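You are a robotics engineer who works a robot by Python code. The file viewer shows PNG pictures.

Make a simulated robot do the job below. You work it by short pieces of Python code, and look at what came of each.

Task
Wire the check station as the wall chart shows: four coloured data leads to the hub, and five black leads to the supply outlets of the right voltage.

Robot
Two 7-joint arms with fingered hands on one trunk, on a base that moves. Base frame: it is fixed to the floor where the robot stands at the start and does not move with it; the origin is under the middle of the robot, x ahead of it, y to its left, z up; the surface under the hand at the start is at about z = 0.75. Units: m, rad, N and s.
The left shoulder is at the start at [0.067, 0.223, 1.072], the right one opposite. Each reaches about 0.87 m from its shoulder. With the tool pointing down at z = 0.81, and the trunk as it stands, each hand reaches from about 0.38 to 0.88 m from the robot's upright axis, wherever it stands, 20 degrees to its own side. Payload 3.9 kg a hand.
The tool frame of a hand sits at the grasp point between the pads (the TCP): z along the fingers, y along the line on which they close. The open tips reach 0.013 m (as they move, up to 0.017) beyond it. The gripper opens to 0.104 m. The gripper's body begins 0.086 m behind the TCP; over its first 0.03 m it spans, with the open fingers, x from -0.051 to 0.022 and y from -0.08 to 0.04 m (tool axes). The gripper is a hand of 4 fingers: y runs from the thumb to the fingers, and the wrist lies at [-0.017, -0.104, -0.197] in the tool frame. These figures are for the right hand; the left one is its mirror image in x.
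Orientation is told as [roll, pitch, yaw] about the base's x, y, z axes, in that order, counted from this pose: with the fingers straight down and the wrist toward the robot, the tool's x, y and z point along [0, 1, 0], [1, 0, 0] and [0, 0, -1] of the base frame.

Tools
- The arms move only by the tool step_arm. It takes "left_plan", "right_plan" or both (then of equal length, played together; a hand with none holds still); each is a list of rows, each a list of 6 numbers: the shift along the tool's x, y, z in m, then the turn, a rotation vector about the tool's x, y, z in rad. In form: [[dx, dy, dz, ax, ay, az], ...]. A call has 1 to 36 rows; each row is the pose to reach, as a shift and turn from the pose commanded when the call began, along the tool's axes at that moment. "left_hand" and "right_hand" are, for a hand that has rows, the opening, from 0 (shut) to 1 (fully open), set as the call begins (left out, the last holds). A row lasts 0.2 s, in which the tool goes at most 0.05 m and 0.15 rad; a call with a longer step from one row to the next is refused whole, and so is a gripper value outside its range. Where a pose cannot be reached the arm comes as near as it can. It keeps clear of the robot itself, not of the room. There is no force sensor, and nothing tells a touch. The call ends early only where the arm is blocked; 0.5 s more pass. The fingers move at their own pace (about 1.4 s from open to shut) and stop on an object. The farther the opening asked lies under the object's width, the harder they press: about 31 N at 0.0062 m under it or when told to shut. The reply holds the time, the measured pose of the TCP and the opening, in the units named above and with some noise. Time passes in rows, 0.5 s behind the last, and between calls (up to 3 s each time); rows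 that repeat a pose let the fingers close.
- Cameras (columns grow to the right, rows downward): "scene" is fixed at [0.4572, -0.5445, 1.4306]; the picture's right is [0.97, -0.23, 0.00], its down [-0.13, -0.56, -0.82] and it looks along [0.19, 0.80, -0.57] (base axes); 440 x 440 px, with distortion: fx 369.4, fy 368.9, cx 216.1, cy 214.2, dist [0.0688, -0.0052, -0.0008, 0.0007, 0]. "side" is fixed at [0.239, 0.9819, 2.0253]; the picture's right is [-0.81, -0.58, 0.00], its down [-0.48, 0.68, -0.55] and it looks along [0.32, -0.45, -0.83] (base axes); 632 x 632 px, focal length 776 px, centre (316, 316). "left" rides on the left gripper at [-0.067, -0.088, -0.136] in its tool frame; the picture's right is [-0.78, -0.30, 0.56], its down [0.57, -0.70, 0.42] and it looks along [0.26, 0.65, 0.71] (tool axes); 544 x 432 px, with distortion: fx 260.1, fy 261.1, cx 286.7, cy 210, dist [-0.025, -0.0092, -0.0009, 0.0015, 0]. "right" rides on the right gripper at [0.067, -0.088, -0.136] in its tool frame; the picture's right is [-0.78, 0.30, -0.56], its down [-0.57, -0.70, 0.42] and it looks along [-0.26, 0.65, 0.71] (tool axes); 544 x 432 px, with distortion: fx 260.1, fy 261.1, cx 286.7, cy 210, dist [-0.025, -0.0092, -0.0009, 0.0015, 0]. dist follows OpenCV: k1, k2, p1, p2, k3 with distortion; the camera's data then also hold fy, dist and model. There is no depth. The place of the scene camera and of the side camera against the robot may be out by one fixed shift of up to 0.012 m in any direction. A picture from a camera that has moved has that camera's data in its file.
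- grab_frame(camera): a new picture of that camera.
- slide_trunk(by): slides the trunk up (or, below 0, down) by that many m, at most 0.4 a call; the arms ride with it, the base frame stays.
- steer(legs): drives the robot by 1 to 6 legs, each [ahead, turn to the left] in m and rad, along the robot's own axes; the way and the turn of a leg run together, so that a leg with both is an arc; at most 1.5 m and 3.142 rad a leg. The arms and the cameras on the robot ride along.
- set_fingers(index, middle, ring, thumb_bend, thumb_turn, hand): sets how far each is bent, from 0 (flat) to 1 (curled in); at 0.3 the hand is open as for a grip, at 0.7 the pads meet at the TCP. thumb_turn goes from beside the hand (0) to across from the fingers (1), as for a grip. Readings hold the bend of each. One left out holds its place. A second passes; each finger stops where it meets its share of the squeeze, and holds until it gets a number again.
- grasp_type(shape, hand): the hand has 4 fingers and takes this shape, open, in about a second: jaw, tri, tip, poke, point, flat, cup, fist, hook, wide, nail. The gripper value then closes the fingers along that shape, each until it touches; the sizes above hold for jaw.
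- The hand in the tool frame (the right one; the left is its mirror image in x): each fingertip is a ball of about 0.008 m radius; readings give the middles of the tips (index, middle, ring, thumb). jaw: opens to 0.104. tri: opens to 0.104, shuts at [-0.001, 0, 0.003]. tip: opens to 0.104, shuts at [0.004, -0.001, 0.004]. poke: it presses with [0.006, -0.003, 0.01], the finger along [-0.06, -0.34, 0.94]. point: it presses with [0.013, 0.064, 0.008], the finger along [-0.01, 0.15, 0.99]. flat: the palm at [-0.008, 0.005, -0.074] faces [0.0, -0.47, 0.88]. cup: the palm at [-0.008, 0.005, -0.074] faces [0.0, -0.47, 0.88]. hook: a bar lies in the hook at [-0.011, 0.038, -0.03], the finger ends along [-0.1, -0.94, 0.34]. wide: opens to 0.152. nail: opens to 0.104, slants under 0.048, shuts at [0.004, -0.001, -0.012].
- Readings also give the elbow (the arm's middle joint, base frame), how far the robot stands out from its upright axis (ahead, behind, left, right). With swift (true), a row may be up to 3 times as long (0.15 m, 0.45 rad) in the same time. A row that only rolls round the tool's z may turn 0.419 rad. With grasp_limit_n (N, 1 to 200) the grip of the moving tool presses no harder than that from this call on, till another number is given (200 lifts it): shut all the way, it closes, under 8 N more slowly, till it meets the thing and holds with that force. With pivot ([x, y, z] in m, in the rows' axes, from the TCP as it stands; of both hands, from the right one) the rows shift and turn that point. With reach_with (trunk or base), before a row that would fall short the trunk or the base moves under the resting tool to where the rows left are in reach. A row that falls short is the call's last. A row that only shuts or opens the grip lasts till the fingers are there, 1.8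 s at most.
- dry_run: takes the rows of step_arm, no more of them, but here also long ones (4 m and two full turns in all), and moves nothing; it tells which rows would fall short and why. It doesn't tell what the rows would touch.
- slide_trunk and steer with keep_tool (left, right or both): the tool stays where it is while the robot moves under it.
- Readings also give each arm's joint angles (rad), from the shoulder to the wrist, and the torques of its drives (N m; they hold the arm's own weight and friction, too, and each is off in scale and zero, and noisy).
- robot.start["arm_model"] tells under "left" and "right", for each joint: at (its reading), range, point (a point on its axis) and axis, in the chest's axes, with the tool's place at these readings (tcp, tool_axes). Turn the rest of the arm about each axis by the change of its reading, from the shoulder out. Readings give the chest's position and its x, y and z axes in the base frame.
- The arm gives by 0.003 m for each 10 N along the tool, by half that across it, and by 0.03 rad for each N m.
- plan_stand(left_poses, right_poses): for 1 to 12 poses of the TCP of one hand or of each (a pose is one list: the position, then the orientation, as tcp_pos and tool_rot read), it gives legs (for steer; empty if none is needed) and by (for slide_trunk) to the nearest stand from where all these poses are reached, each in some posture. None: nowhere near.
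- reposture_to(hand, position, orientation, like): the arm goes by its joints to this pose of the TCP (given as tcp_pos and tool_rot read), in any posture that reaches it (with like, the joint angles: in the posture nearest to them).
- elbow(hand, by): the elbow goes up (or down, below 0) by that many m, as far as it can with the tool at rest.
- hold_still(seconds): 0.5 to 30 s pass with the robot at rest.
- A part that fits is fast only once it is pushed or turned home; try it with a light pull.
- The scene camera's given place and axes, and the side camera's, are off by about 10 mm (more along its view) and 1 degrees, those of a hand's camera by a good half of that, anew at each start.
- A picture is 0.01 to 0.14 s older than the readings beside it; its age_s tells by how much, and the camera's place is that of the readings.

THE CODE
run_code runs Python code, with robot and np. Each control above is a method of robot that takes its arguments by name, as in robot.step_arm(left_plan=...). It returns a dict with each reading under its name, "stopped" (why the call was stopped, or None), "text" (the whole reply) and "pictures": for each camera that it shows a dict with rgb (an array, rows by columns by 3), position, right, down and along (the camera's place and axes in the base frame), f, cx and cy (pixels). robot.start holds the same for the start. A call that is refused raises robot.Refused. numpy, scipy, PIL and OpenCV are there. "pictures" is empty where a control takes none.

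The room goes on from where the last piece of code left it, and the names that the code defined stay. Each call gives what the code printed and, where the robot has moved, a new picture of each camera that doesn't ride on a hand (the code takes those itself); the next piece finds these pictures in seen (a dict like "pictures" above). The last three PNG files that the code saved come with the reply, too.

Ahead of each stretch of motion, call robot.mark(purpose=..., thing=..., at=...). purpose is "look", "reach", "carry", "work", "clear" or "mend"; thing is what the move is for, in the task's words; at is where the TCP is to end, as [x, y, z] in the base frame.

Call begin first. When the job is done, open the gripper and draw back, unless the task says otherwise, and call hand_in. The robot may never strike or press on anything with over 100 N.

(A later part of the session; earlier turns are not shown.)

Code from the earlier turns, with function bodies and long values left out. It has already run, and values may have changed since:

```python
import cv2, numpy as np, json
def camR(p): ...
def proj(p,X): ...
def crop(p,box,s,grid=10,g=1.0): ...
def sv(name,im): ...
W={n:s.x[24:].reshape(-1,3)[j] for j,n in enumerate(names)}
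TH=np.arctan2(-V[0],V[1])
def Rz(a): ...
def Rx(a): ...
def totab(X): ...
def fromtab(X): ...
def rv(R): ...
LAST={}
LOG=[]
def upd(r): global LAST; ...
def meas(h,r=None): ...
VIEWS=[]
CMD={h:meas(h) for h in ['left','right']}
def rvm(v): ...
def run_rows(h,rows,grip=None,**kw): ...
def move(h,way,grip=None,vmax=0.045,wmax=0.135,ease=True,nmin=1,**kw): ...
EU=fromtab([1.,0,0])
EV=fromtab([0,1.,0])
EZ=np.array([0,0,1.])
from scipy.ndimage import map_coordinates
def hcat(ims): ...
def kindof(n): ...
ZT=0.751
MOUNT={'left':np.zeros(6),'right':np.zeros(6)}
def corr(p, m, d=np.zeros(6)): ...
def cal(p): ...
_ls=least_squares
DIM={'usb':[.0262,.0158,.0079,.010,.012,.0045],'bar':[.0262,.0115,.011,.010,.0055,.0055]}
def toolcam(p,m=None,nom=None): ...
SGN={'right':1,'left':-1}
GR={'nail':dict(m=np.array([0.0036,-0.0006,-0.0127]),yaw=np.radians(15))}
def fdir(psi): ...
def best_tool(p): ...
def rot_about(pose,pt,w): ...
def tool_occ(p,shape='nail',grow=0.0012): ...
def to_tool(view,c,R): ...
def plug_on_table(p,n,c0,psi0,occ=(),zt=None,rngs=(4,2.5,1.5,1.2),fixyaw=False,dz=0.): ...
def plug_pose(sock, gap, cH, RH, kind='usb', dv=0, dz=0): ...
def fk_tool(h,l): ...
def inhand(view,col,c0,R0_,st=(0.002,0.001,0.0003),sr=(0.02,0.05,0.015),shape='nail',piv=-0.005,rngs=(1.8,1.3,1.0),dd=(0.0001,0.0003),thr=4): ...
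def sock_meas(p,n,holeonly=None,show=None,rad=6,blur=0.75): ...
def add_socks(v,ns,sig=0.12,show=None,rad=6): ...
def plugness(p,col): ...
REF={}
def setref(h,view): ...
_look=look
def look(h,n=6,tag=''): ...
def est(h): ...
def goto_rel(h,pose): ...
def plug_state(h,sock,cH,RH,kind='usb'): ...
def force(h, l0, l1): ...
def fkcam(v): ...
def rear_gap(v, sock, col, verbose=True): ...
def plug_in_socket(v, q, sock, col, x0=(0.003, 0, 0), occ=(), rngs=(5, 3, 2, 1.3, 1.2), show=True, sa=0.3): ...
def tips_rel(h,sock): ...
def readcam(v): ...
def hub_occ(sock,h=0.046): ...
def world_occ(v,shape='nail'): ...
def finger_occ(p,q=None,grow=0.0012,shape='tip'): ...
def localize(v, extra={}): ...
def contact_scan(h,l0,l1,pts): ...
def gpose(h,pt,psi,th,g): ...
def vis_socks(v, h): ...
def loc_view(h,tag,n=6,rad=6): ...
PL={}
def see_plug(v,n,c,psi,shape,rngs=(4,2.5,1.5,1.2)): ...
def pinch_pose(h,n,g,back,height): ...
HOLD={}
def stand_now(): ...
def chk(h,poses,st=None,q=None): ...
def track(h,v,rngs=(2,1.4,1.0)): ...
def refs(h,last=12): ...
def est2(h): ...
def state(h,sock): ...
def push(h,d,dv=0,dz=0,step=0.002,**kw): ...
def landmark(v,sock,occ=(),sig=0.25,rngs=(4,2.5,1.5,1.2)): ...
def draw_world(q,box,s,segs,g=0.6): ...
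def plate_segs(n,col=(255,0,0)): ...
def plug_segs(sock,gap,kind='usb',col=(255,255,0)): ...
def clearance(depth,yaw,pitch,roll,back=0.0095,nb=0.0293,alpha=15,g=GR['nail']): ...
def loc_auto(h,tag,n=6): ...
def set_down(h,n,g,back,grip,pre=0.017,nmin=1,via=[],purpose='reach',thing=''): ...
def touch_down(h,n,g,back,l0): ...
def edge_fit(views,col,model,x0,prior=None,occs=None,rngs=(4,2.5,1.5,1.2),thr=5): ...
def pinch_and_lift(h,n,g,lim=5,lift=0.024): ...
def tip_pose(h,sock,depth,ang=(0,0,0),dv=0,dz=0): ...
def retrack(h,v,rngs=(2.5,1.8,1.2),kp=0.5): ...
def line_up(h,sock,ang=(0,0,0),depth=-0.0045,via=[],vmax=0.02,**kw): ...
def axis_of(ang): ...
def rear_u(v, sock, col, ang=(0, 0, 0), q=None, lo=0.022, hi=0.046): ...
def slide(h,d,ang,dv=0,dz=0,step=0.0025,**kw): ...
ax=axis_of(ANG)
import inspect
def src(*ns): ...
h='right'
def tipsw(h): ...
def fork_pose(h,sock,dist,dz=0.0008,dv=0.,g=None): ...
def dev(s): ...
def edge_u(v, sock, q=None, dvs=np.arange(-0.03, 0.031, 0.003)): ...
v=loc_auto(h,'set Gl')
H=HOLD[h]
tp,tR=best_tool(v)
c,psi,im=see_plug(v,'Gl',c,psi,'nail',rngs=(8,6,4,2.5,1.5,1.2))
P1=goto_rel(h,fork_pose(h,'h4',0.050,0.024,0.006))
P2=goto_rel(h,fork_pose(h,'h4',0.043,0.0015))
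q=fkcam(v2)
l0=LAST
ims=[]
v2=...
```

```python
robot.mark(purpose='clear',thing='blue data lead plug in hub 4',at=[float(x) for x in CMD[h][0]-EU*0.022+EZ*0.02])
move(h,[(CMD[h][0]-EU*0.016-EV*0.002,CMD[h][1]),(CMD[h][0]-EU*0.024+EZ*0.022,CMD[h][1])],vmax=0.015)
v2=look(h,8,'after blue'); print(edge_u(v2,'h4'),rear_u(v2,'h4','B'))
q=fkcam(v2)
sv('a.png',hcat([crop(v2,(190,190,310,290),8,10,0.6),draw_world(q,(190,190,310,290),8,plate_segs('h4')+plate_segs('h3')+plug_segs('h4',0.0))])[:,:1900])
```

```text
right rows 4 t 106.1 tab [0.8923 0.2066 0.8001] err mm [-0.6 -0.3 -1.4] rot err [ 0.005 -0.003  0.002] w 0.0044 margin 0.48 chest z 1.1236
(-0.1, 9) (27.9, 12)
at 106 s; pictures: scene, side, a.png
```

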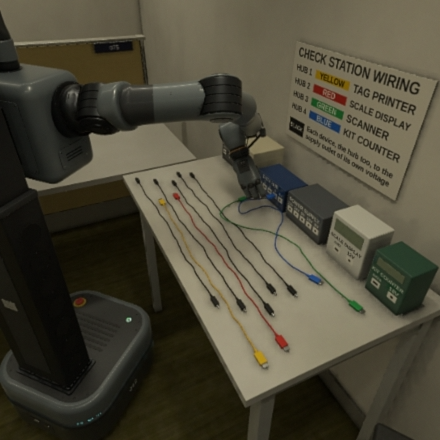

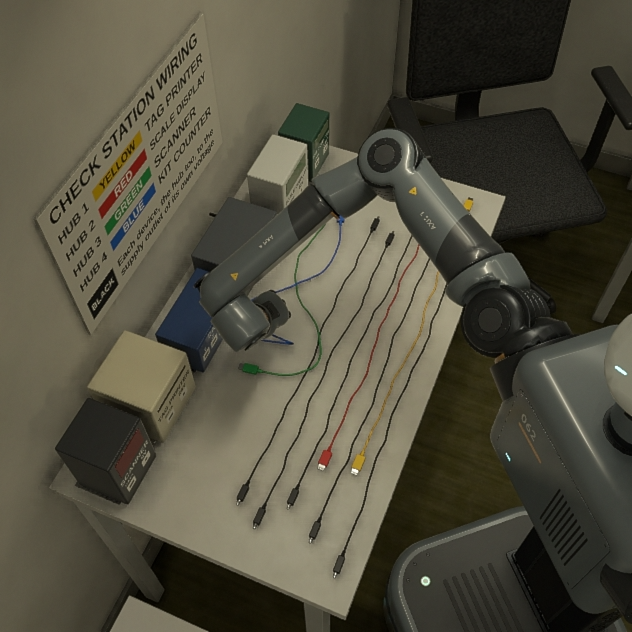

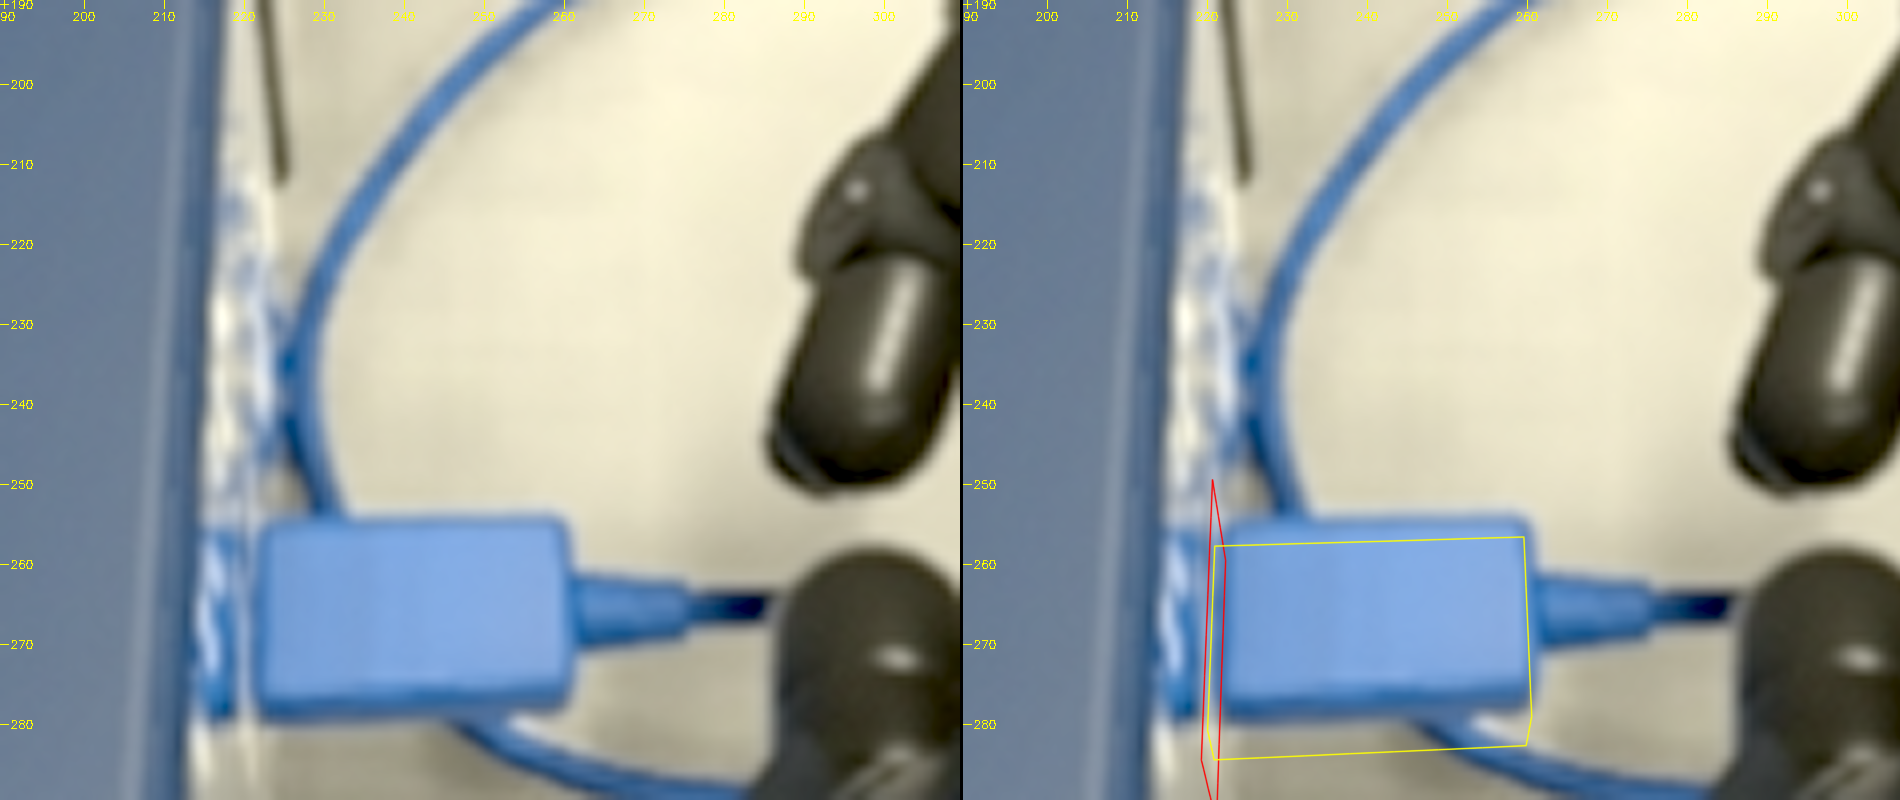

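```python
for vv in VIEWS[-6:]:
    a=fkcam(vv); b=cal(vv); X=W['h4']-EU*0.015
    l=vv['log']
    print(vv['tag'],np.round(proj(a,X),1),np.round(proj(b,X),1),np.round(totab(a['position']-b['position'])*1e3,1),np.round(totab(rv(camR(a).T@camR(b)))*1e3,1),l['chest position'],l['robot x, y, heading'],l['chest axes'][0])
for i in range(4):
    p=look(h,1,'x'); VIEWS.pop(); print(np.round(totab(p['position'])*1e3,1),np.round(proj(cal(p),X),1))
print(REF['right'][0],rv(REF['right'][1]))
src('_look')
```

```text
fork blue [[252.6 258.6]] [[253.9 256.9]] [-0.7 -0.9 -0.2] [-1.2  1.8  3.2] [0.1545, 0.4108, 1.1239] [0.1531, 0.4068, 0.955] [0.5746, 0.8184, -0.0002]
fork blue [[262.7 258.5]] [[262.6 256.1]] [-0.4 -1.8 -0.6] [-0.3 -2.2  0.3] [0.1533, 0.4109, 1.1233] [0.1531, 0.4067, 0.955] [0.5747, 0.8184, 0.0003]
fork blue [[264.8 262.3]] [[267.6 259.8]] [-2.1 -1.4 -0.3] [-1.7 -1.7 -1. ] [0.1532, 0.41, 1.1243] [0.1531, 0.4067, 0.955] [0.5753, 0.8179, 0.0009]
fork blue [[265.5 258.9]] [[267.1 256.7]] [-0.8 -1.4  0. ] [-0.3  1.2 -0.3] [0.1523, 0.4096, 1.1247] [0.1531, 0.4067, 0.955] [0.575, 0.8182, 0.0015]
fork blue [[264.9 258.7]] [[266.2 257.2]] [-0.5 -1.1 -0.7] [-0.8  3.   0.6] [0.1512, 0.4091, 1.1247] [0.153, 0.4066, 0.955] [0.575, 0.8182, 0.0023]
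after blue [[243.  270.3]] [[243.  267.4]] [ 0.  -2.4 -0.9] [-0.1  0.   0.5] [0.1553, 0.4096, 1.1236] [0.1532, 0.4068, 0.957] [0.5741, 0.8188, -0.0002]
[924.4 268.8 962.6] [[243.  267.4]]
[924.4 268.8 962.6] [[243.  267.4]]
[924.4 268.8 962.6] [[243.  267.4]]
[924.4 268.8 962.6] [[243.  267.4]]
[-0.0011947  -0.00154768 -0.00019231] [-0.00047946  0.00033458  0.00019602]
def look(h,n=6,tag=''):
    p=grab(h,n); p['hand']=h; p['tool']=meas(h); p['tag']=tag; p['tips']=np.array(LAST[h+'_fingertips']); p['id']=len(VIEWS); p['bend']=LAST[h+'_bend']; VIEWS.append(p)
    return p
at 106 s; pictures: none, as the robot has not moved
```

```python
def est(h):
    # mean of the joint-angle pose and the read pose, each with its offset from the last located picture
    fp,fR=fk_tool(h,LAST); mp,mR=meas(h); p=0.5*(fp+mp); R=rvm(0.5*rv(fR@mR.T))@mR
    return p+REF[h][0],REF[h][1]@R
def rawpose(h,l):
    fp,fR=fk_tool(h,l); mp,mR=meas(h,l); return 0.5*(fp+mp),rvm(0.5*rv(fR@mR.T))@mR
# how do the sources compare with well located pictures?
rows=[]
for vv in VIEWS:
    if vv['hand']=='right' and len(vv['obs'])>=3 and 'log' in vv:
        tp,tR=best_tool(vv); fp,fR=fk_tool('right',vv['log']); mp,mR=meas('right',vv['log']); q=corr(vv,MOUNT['right']); tc=toolcam(vv); R=camR(q).T@camR(tc); cp=q['position']-R@tc['position']
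        rows.append(np.r_[totab(tp-fp),totab(tp-mp),totab(tp-cp)]*1e3); print(vv['id'],vv['tag'],len(vv['obs']),np.round(rows[-1],1))
rows=np.array(rows); print(np.round(rows.mean(0),2),np.round(rows.std(0),2))
```

```text
4 standA nail 6 [-0.2 -0.3  0.8  1.5  1.4  0.5  0.5  0.3  0. ]
5 above Bl 6 [-0.6 -0.6  0.4 -0.7 -0.1  0.6  0.1 -0.2 -0.6]
6 pre Bl 4 [-0.2  0.5 -0.   0.2 -0.3 -0.1 -0.2 -0.  -0.5]
7 down Bl 3 [-0.3  0.9  0.3 -0.5  0.3  0.   0.4 -0.4  0.4]
8 pinch Bl 3 [-0.3  0.9  0.2 -0.5  0.3  0.1  0.4 -0.4  0.4]
9 down2 Bl 3 [-0.4  0.8 -0.1 -0.3  0.2 -0.8  1.   1.   1.1]
10 pinch2 Bl 3 [ 0.3  0.2  0.1 -0.3  0.1  1.3 -1.4 -0.5  0.2]
11 lift Bl 3 [ 0.1 -0.1 -0.5  0.1  0.8 -0.9 -0.5  0.  -0.4]
13 pre h4 12 [-0.   0.3 -0.3 -0.2 -0.3 -0.8 -0.1  0.5 -0.1]
25 after h4 16 [-0.6 -1.   0.5  0.4 -0.2 -0.5 -0.1  0.3 -1.5]
26 pre Gl 4 [-1.7  0.5  1.2 -0.3 -0.3 -0.3  1.1 -1.7 -0.1]
27 down Gl 4 [-1.6  0.8  0.1 -0.2  0.5  1.2  0.6  0.7  0.6]
28 pinch Gl 4 [-0.5  0.9  0.7 -0.1 -0.9 -0.8  0.3  0.7  0.3]
30 above Gl 2 3 [-0.9  0.7  0.8 -0.8  1.   0.2 -0.7  1.7  0.5]
31 pre Gl 2 3 [-0.5  0.6  0.6 -1.1 -1.  -0.3 -0.8 -0.5  1. ]
32 down Gl 2 3 [-0.1  0.2 -1.  -2.4 -0.6  1.   0.2  0.2 -1. ]
35 pre h3 10 [-0.3 -0.4 -1.3 -0.2  0.5 -1.1 -0.1 -0.1 -1.5]
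44 above Gl 4 4 [-0.3  0.1 -0.4 -0.4  0.3 -0.8 -1.6 -0.8 -1.2]
45 pre Gl 4 [-0.6 -0.8 -0.4  0.1 -1.7  0.4  0.4  0.  -0.1]
47 pinch Gl 3 [-0.2 -0.4 -0.2 -0.7 -0.2 -1.   0.1 -0.   0.1]
[-0.44  0.19  0.07 -0.32 -0.   -0.1  -0.02  0.03 -0.13] [0.49 0.58 0.61 0.71 0.7  0.73 0.68 0.7  0.73]
at 106 s; pictures: none, as the robot has not moved
```

```python
OFF={'right':fromtab([-0.0003,0.0001,0.]),'left':np.zeros(3)}
EST={}
def look(h,n=6,tag=''):
    p=_look(h,n,tag); p['obs']={}; p['log']=LOG[-1]; p['cmd']=CMD[h]; return p
def localize(v,quiet=False):
    ns=[n for n in v['obs'] if n in W]; X=[W[n] for n in ns]; UV=np.array([v['obs'][n][0] for n in ns]); SI=np.array([v['obs'][n][1] for n in ns])[:,None]
    h=v['hand']; tc=toolcam(v); q0=corr(v,MOUNT[h]); pri=[]
    for (fp,fR),sp,sr in ((fk_tool(h,v['log']),0.0006,0.002),(meas(h,v['log']),0.0007,0.0015)):
        pri.append((fp+OFF[h],rv((camR(tc)@fR.T).T@camR(q0)),sp,sr))
    R0=camR(q0).T@camR(tc)
    def f(d):
        tp=q0['position']+d[:3]-rvm(d[3:])@R0@tc['position']
        r=[(tp-(q0['position']-R0@tc['position']))/0.0007,d[3:]/0.0015]
        for fp,w,sp,sr in pri: r+=[(tp-fp)/sp,(d[3:]-w)/sr]
        if ns: r.append(((proj(corr(v,MOUNT[h],d),X)-UV)/SI).ravel())
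        return np.concatenate(r)
    s=_ls(f,np.zeros(6),x_scale=0.001,loss='soft_l1',f_scale=2); v['d']=s.x
    tp,tR=best_tool(v); EST[h]=(v['log']['clock'],tp,tR)
    if not quiet: print('   loc',v['tag'],len(ns),'socks; off command mm',np.round(totab(tp-v['cmd'][0])*1e3,1),'mrad',np.round(totab(rv(tR@v['cmd'][1].T))*1e3,0),'px',np.round(np.abs(s.fun[18:]*np.repeat(SI,2)).max(),2) if ns else '')
def est(h):
    if h in EST and EST[h][0]==LAST['clock']: return EST[h][1:]
    p,R=rawpose(h,LAST); return p+OFF[h],R
def goto_rel(h,pose,k=0.7):
    tp,tR=est(h); return (pose[0]-k*(tp-CMD[h][0]),pose[1]@rvm(-k*rv(CMD[h][1].T@tR)))
def add_socks(v,ns,sig=0.15,show=None,rad=6):
    q=cal(v); out=[]
    for n in ns:
        m=sock_meas(q,n,show=show,rad=rad)
        if m is None: continue
        ok=m[2]<0.13 and m[3]>0.8; out.append('%s%s %s'%(n,'' if ok else '(x)',np.round(m[1],1)))
        if ok: v['obs'][n]=(m[0],sig*max(1,m[2]/0.06))
        else: v['obs'].pop(n,None)
    if out: print('   ',' | '.join(out))
def snap(h,tag,n=6,socks=True):
    v=look(h,n,tag)
    if socks: add_socks(v,vis_socks(v,h))
    localize(v); return v
loc_auto=snap
GR['alpha']=dict(m=np.array([0.00425,-0.0029,-0.0126]),yaw=np.radians(13),roll=np.radians(13),th=np.radians(10),press=0.0100,shape='nail')
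g=GR['alpha']
c,psi=PL['Gl']; pt=c-0.0078*fdir(psi); pt[2]=ZT+0.021; Pp=gpose(h,pt,psi,g['th'],g)
print(chk(h,[Pp]))
robot.mark(purpose='reach',thing='green data lead plug',at=[float(x) for x in Pp[0]-EZ*0.011])
move(h,[(fromtab([0.868,0.255,0.800]),Pp[1]),Pp],grip=0.235,vmax=0.03)
v=snap(h,'pre Gl a'); c,psi,im=see_plug(v,'Gl',*PL['Gl'],'nail',rngs=(6,4,2.5,1.5,1.2)); l0=LAST
sv('a.png',hcat([im,crop(v,(200,130,400,350),4,10,0.6)]))
```

```text
[0.35]
right rows 7 t 108.0 tab [0.8538 0.2704 0.7578] err mm [ 0.   0.8 -0.7] rot err [ 0.006 -0.002  0.003] w 0.0243 margin 0.23 chest z 1.1211
    h1 [-0.9  0.4] | h2 [-1.   0.6] | h3(x) [-0.7  0.1] | hP(x) [ 0.1 -1.3] | p1 [-0.4 -0.2] | p2 [-0.7  0.1] | p3 [-0.7  0.1]
   loc pre Gl a 5 socks; off command mm [-0.3  0.8 -0.5] mrad [ 6. -3.  1.] px 0.29
   plug Gl [0.8632 0.2768 0.7539] moved [0.  0.8] yaw 7.7 (69, 0.1, [0.7, 0.2]) tips [[-7.6, -21.7, 20.3], [-9.1, 17.5, 13.0]]
at 108 s; pictures: scene, side, a.png
```

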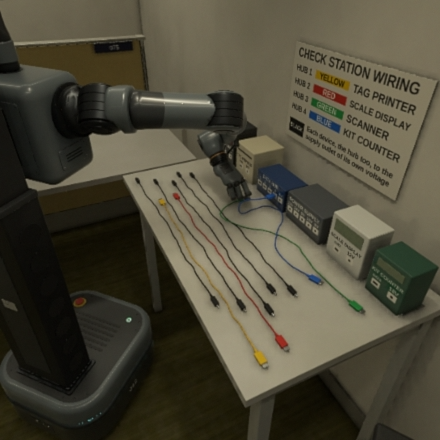

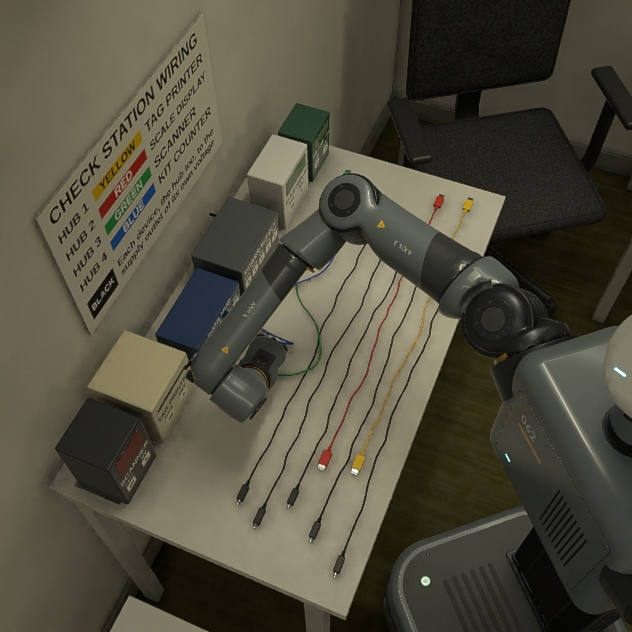

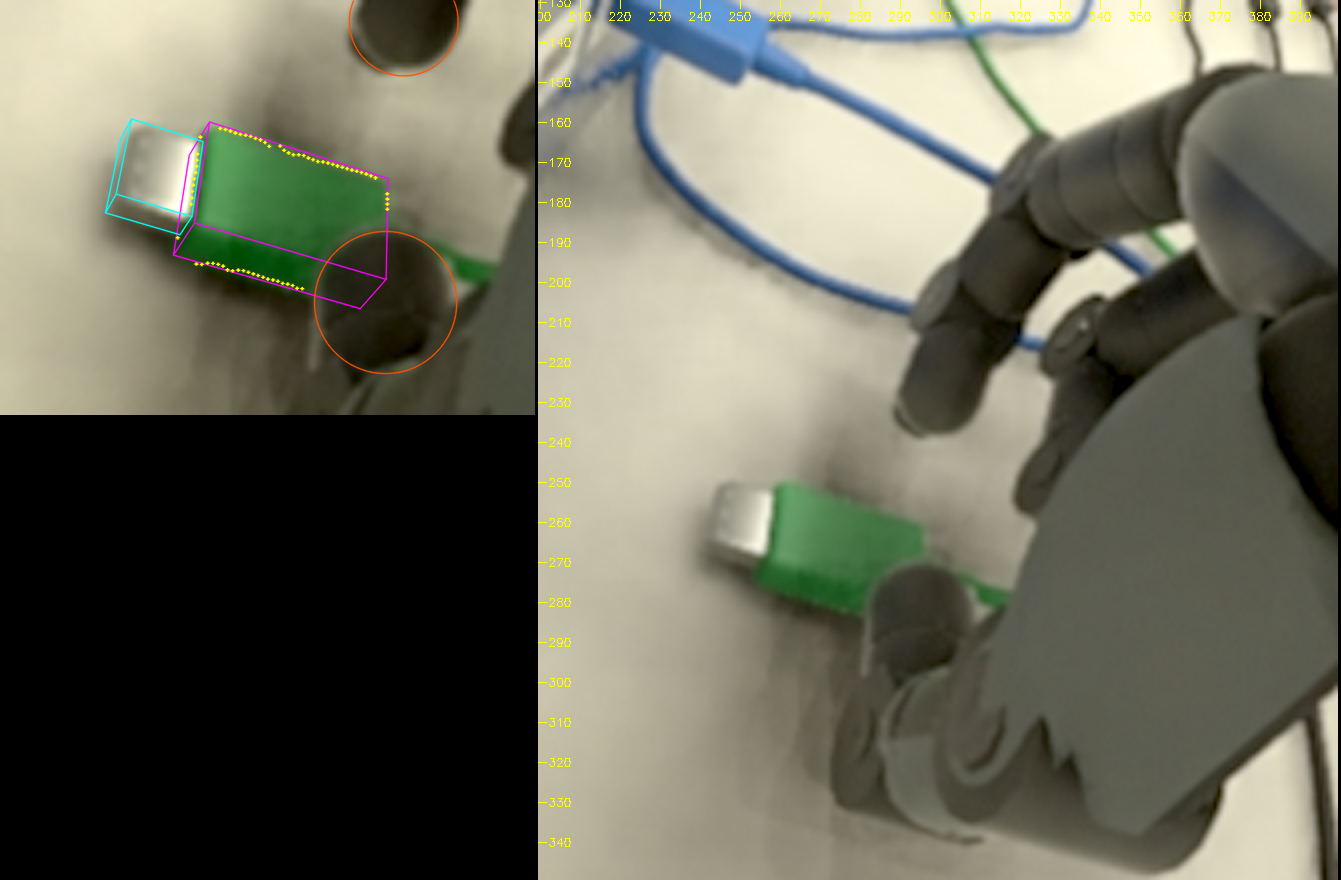

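```python
g['press']=0.0108
move(h,[pinch_pose(h,'Gl',g,0.0078,g['press'])],vmax=0.006); print('   force',force(h,l0,LAST))
v=snap(h,'down Gl a'); c,psi,im=see_plug(v,'Gl',*PL['Gl'],'nail'); print(np.round(v['tips']*1e3,1).tolist())
sv('a.png',hcat([im,crop(v,(200,130,400,350),4,10,0.6)]))
```

```text
right rows 3 t 109.0 tab [0.8524 0.2709 0.7498] err mm [-1.4  0.8  1.2] rot err [ 0.006 -0.003  0.004] w 0.0243 margin 0.23 chest z 1.1212
   force [-0.6  0.   3.1]
    h1 [-0.7  2.7] | h2 [-0.8  2.5] | h3(x) [-0.9  2.3] | hP(x) [ 0.3 -0.2] | p1 [-0.4  1.1] | p2 [-0.6  1.2]
   loc down Gl a 4 socks; off command mm [-0.6  0.5  0.7] mrad [ 6. -2.  4.] px 0.26
   plug Gl [0.8635 0.2763 0.7539] moved [ 0.3 -0.5] yaw 9.0 (65, 0.13, [0.4, 0.3]) tips [[-8.9, -20.8, 11.7], [-8.6, 17.7, 5.2]]
[[8.9, 18.4, -11.6], [-11.0, -3.8, -46.1], [-29.9, -6.9, -54.3], [0.1, -19.5, -13.9]]
at 109 s; pictures: scene, side, a.png
```

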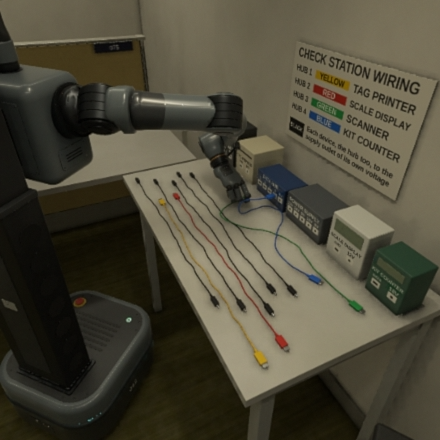

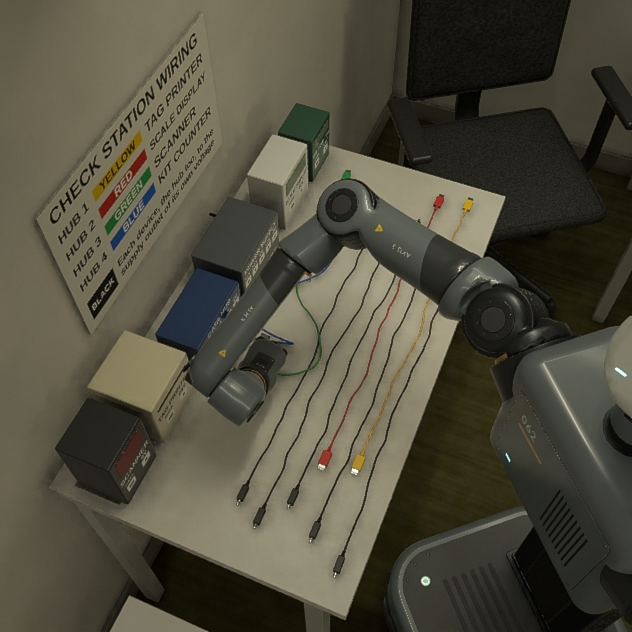

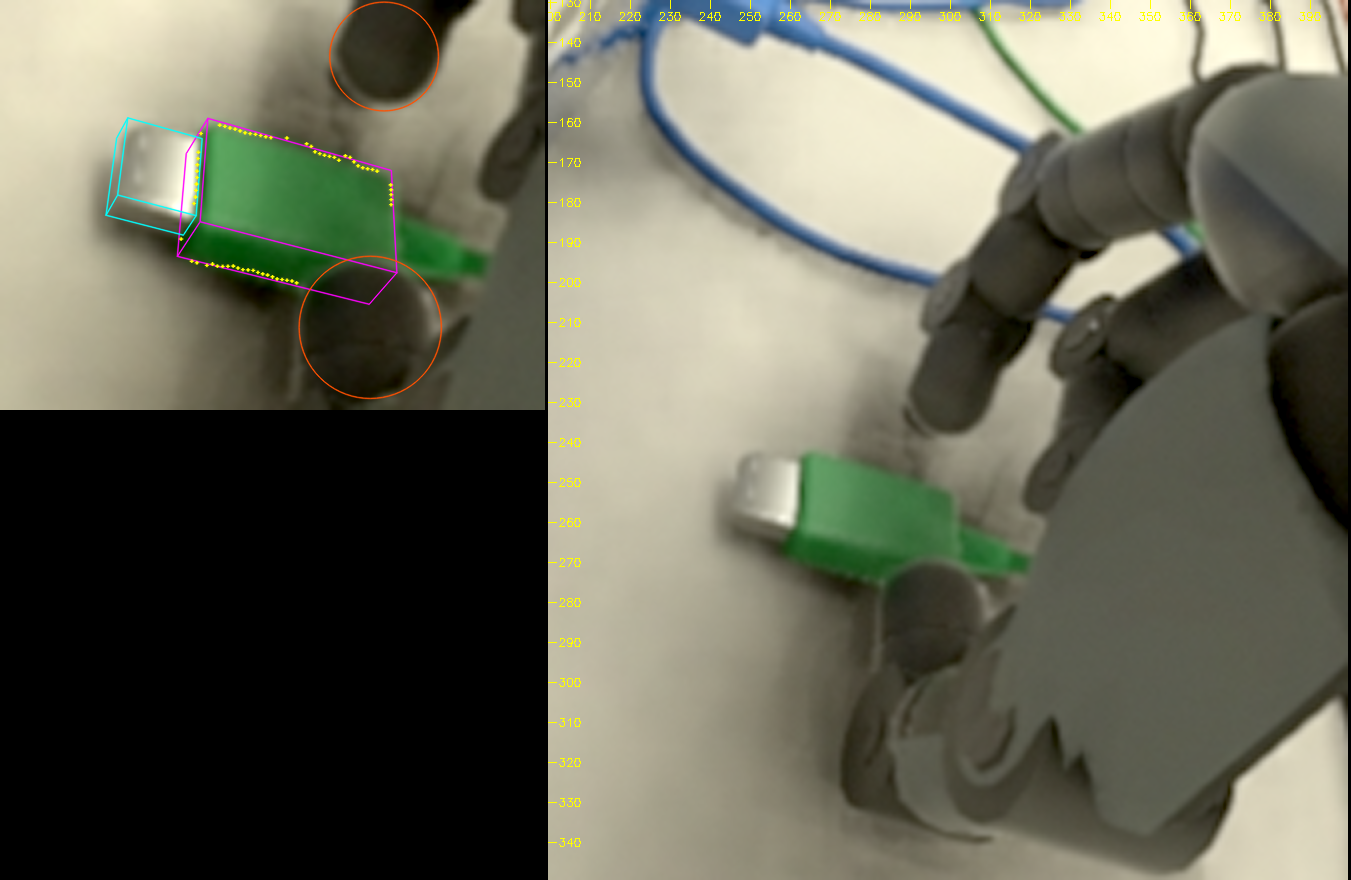

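```python
robot.mark(purpose='carry',thing='green data lead plug to hub 3',at=[float(x) for x in gpose(h,W['h3']-EU*0.024+EZ*0.007,TH,g['th'],g)[0]])
def pinch_and_lift(h,n,g,lim=5,lift=0.024,dz=0.):
    r=move(h,[(CMD[h][0]+EZ*dz,CMD[h][1])],grip=0,grasp_limit_n=lim) if dz else run_rows(h,[[0.]*6],grip=0,grasp_limit_n=lim)
    v=snap(h,'pinch '+n); c,psi,im=see_plug(v,n,*PL[n],g['shape'],rngs=(6,4,2.5,1.5,1.2)); cT,RT=to_tool(v,c,Rz(psi))
    c1,R1,_=inhand(v,n[0],cT,RT,shape=g['shape'],dd=(0.0005,0.0005),piv=-0.009)
    r=move(h,[(CMD[h][0]+[0,0,lift],CMD[h][1])],vmax=0.008,ease=False)
    v2=snap(h,'lift '+n); c2,R2,im2=inhand(v2,n[0],cT,RT,shape=g['shape'],dd=(0.0005,0.0005),piv=-0.009,rngs=(2.5,1.8,1.2))
    HOLD[h]=dict(n=n,cT=cT,RT=RT,c1=c1,R1=R1,c=cT,R=RT,g=g,ref=v,views=[v,v2])
    print('   tips',np.round(v['tips'][[0,3]]*1e3,1).tolist(),np.round(v2['tips'][[0,3]]*1e3,1).tolist())
    bx=(243,215,330,295) if h=='right' else (243,215,330,295)
    return hcat([crop(v,bx,6,0,0.6),crop(v2,bx,6,0,0.6),im2])
sv('a.png',pinch_and_lift(h,'Gl',g,lift=0.016))
```

```text
right rows 1 t 110.3 tab [0.8524 0.2707 0.7494] err mm [-1.4  0.6  0.8] rot err [ 0.004 -0.001  0.004] w 0.0128 margin 0.23 chest z 1.1211
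    h1 [-0.6  2.7] | h2 [-0.7  2.5] | h3(x) [-0.7  2.1] | hP(x) [ 0.4 -0.2] | p1 [-0.3  1.1] | p2 [-0.6  1.3]
   loc pinch Gl 4 socks; off command mm [-0.5  0.4  0.4] mrad [ 4. -1.  4.] px 0.24
   plug Gl [0.8638 0.2744 0.7539] moved [ 0.4 -1.9] yaw 9.2 (47, 0.19, [0.2, 0.3]) tips [[-8.4, -10.5, 9.3], [-7.7, 17.1, 6.7]]
pinch Gl shift mm [-0.03 -0.16 -0.  ] rot deg [-0.   0.7 -0. ] dim [-0.3 -0.1] [(46, 0.15)] tip moved [-0.07 -0.16 -0.41]
right rows 3 t 111.3 tab [0.8532 0.2708 0.7636] err mm [-0.6  0.7 -1. ] rot err [ 0.004 -0.001  0.006] w 0.0121 margin 0.2 chest z 1.1211
    h1 [-0.2 -0.8] | h2 [-0.5 -0.1] | h3(x) [-0.3 -0.5] | hP(x) [ 0.5 -1.7] | p1 [-0.1 -0.5]
   loc lift Gl 3 socks; off command mm [ 0.3 -0.2 -0.9] mrad [ 4. -0.  4.] px 0.39
lift Gl shift mm [-0.11  0.56 -0.02] rot deg [ 0.1 -0.  -2. ] dim [ 0.3 -0.5] [(56, 0.07)] tip moved [-0.13 -0.58  0.  ]
   tips [[7.3, 9.9, -11.4], [1.8, -17.1, -15.0]] [[7.3, 9.9, -11.4], [1.8, -17.1, -15.0]]
at 111 s; pictures: scene, side, a.png
```

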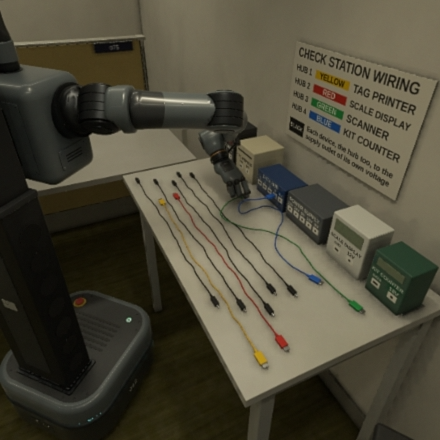

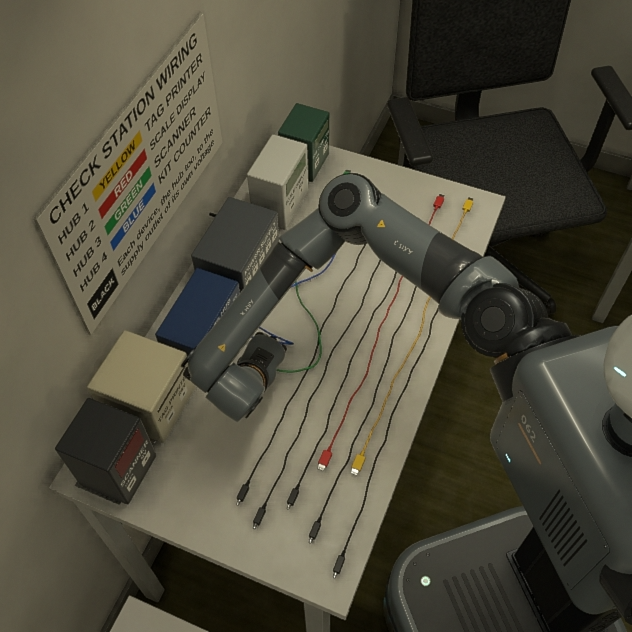

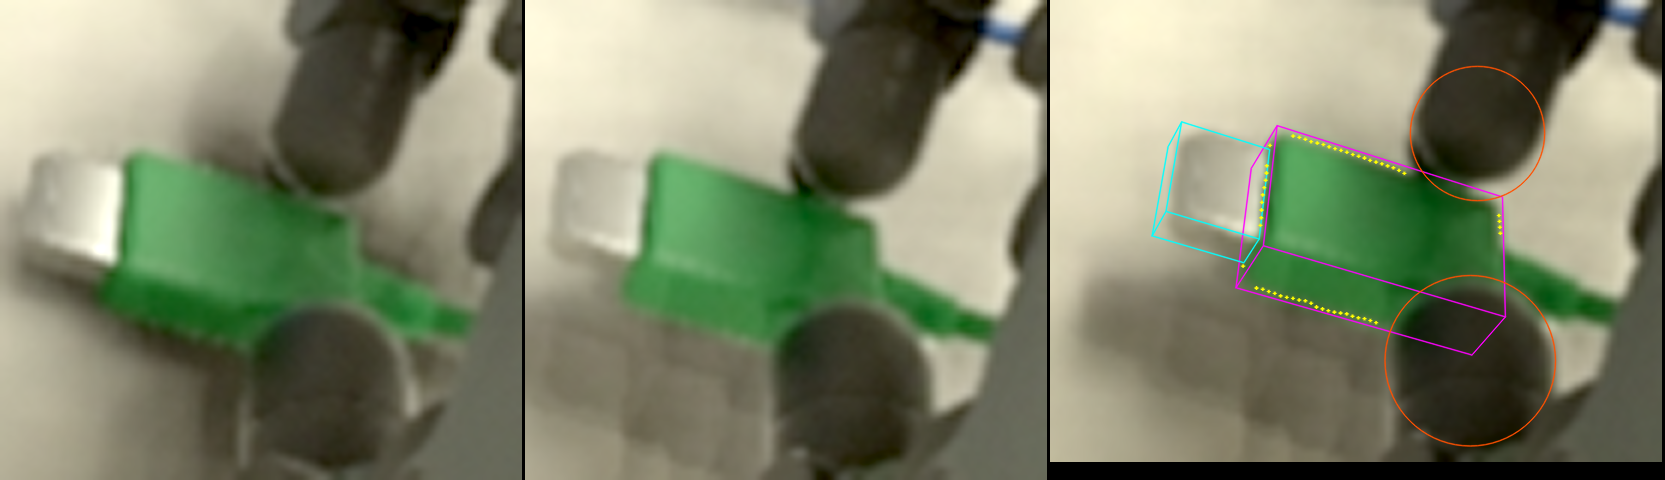

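```python
vs=[VIEWS[-3],VIEWS[-2],VIEWS[-1]]
sv('a.png',hcat([crop(x,(243,232,308,287),9,5,0.7) for x in vs]))
import matplotlib; matplotlib.use('Agg'); import matplotlib.pyplot as plt
fig,ax=plt.subplots(1,3,figsize=(18,6))
H=HOLD[h]
for k,x in enumerate(vs):
    tc=toolcam(x)
    if k==0: c,R=to_tool(x,np.r_[fromtab([0.8635,0.2763,0.7539])],Rz(TH+np.radians(9)))
    else: c,R=H['cT'],H['RT']
    ys=np.arange(-0.014,0.022,0.0002)
    for xx in (0.002,0.006,0.010):
        X=c+R[:,0]*xx+R[:,2]*0.004+R[:,1]*ys[:,None]; uv=proj(tc,X).T[::-1]
        ax[k].plot(ys*1e3,map_coordinates(x['flt'][...,1],uv,order=3),'g'); ax[k].plot(ys*1e3,map_coordinates(x['flt'][...,0],uv,order=3),'r')
    ax[k].grid(); d=R.T@(tc['position']-c); print(np.round(d*1e3,1),np.degrees(np.arctan2(d[1],d[2])))
plt.tight_layout(); plt.savefig('b.png',dpi=90); plt.close()
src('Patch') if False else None
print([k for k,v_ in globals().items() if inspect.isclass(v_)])
```

```text
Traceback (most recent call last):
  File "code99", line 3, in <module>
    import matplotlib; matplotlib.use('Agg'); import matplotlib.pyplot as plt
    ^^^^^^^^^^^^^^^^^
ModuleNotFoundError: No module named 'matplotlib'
at 111 s; pictures: a.png
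```

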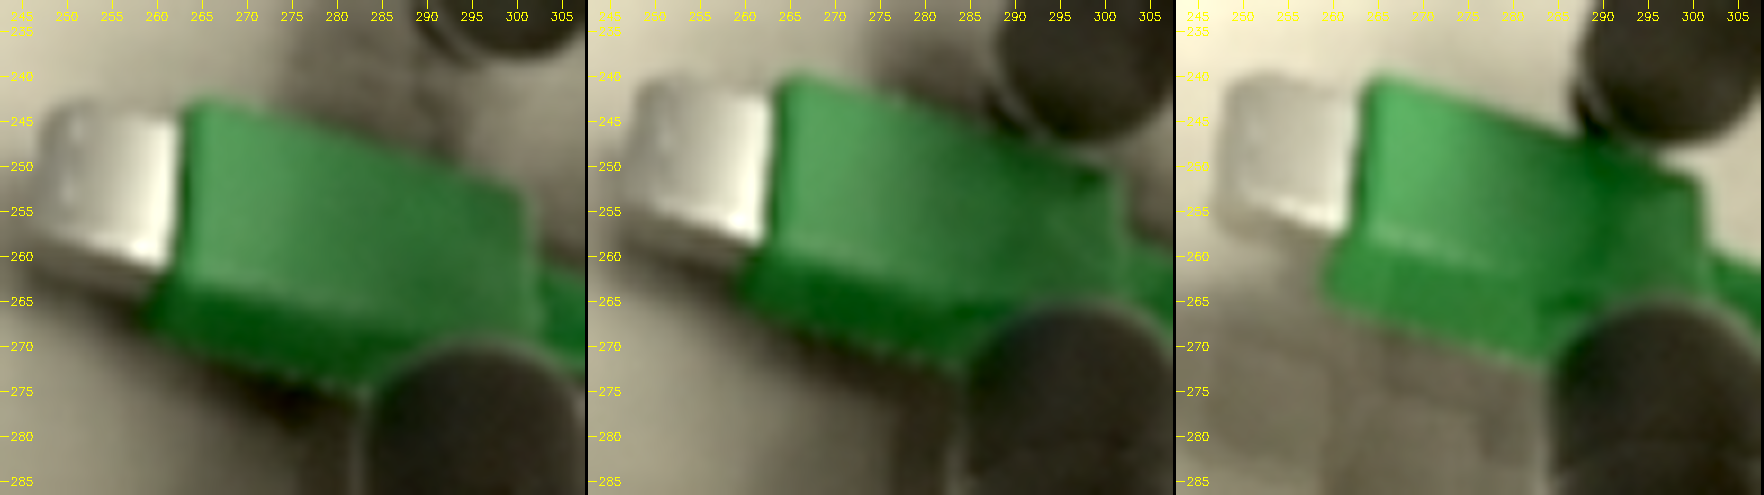

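```python
def lines3(v,col,c,R,xs=np.linspace(0.001,0.0095,9),h=None):
    # the three long edges of the plug as the hand camera sees them; each as (offset at x=5 mm, slope) in the plane of the top face
    h=v['hand']; s=SGN[h]; tc=toolcam(v); dm=DIM[kindof(col)]; F=plugness(v,col); L=np.log(v['flt'].mean(2)+4); d=R.T@(tc['position']-c)
    yb=dm[1]/2+(abs(d[1])-dm[1]/2)*dm[2]/(d[2]+dm[2]/2); out=[]
    for y0,img,sg,rg in ((-dm[1]/2,F,1,0.003),(dm[1]/2,L,-1,0.0028),(yb,F,-1,0.003)):
        ys=y0+np.arange(-rg,rg,0.00005); pts=[]
        for x in xs:
            X=c+R[:,0]*x+R[:,2]*dm[2]/2+s*R[:,1]*ys[:,None]; e=s*R[:,1]*0.0004
            gq=sg*(map_coordinates(img,proj(tc,X+e).T[::-1],order=3,prefilter=False)-map_coordinates(img,proj(tc,X-e).T[::-1],order=3,prefilter=False))
            pts.append((ys[gq.argmax()],gq.max()))
        pts=np.array(pts); k=np.polyfit(xs-0.005,pts[:,0],1); out.append((k[1],k[0],np.std(pts[:,0]-np.polyval(k,xs-0.005)),pts[:,1].mean()))
    return np.array(out),d
def roll_from(v,col,c,R,ref=None):
    o,d=lines3(v,col,c,R); dm=DIM[kindof(col)]; a=np.arctan2(abs(d[1]),d[2]); top=o[1,0]-o[0,0]; side=o[2,0]-o[1,0]
    txt='   edges mm %s slopes deg %s scatter %s top %.2f side %.2f total %.2f'%(np.round(o[:,0]*1e3,2),np.round(np.degrees(o[:,1]),1),np.round(o[:,2]*1e3,2),top*1e3,side*1e3,(top+side)*1e3)
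    r=None
    if ref is not None:
        t0=ref[1,0]-ref[0,0]; s0=ref[2,0]-ref[1,0]
        r=np.degrees([-(top-t0)/(t0*np.tan(a)),(side-s0)/(s0/np.tan(a)),-(top+side-t0-s0)/(t0*np.tan(a)-s0/np.tan(a))]); txt+=' | thumb side up by '+str(np.round(r,1))
    print(txt); return o,r
H=HOLD[h]; vs=[VIEWS[-3],VIEWS[-2],VIEWS[-1]]
o0,_=roll_from(vs[0],'G',*to_tool(vs[0],fromtab([0.8635,0.2763,0.7539]),Rz(TH+np.radians(9))))
o1,_=roll_from(vs[1],'G',H['cT'],H['RT'],o0); o2,_=roll_from(vs[2],'G',H['cT'],H['RT'],o1)
for rl in (0,-4,-7,-10):
    P=tip_pose(h,'h3',0.008,(0,0,rl)); print(rl,chk(h,[P]),[chk(h,[P],stand_now()+[0,0,0,dz]) for dz in (0.05,0.1,0.15)])
print(LAST['right_joint angles'])
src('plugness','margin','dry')
```

```text
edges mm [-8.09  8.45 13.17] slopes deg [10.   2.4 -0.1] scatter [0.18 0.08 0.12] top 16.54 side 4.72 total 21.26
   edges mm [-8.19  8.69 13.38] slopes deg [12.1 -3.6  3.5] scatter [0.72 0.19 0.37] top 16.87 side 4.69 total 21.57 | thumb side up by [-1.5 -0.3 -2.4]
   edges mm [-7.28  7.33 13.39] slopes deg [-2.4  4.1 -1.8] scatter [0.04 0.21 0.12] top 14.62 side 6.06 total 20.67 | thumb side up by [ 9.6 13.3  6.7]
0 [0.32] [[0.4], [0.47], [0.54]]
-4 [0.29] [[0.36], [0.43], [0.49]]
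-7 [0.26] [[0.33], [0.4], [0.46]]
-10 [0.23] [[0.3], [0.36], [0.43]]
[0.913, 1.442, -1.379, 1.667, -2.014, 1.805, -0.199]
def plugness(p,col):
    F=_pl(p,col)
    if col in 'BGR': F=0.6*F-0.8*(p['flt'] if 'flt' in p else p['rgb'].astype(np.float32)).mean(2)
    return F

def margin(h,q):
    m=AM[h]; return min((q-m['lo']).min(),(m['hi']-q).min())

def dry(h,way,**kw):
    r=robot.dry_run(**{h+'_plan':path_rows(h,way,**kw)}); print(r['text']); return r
at 111 s; pictures: none, as the robot has not moved
```

```python
r=upd(robot.slide_trunk(by=0.12,keep_tool='right')); print(r['stopped'],r['clock'],r['chest position'],np.round(totab(meas(h)[0]-CMD[h][0])*1e3,1),r['right_joint angles'])
CMD['left']=meas('left')
H['R']=H['RT']@Rz(np.radians(-2))@Rx(np.radians(6)); H['c']=H['cT']+H['RT']@[0,0,0.0004]
P=tip_pose(h,'h3',-0.045,dz=0.006); move(h,[P],grip=0,grasp_limit_n=12,vmax=0.02)
v=snap(h,'pre h3 a'); c2,R2,im2=inhand(v,'G',H['cT'],H['RT'],dd=(0.0005,0.0005),piv=-0.009,rngs=(2.5,1.8,1.2)); roll_from(v,'G',H['cT'],H['RT'],o1); print(v['tips'][[0,3]])
sv('a.png',hcat([crop(vs[2],(243,232,308,287),9,5,0.7),crop(v,(243,232,308,287),9,5,0.7),im2]))
sv('b.png',draw_world(cal(v),(130,120,370,320),6,plate_segs('h4')+plate_segs('h3')+plate_segs('h2')+plug_segs('h4',0.0)))
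```

```text
None 113.8 [0.1536, 0.4104, 1.2432] [-0.9  1.1 -1.1] [0.791, 1.171, -1.44, 1.358, -2.108, 1.628, -0.164]
right rows 4 t 114.9 tab [0.8612 0.2331 0.7908] err mm [ 0.1  0.4 -0.3] rot err [ 0.004 -0.002  0.004] w 0.0117 margin 0.28 chest z 1.2432
    h1(x) [ 2.9 -1.4] | h2(x) [ 1.9 -0.3]
   loc pre h3 a 0 socks; off command mm [-0.6 -0.3  0.2] mrad [ 4. -3.  4.] px 
pre h3 a shift mm [-0.24  0.92 -0.02] rot deg [-0.  -0.5 -0.7] dim [ 0.6 -0.2] [(49, 0.11)] tip moved [-0.22  0.51  0.27]
   edges mm [-6.89  8.14 14.31] slopes deg [-3.   3.1  7.8] scatter [0.04 0.08 0.2 ] top 15.02 side 6.17 total 21.19 | thumb side up by [ 7.8 14.4  2.8]
[[ 0.0073  0.0099 -0.0114]
 [-0.0004 -0.0165 -0.0131]]
at 115 s; pictures: scene, side, a.png, b.png
```

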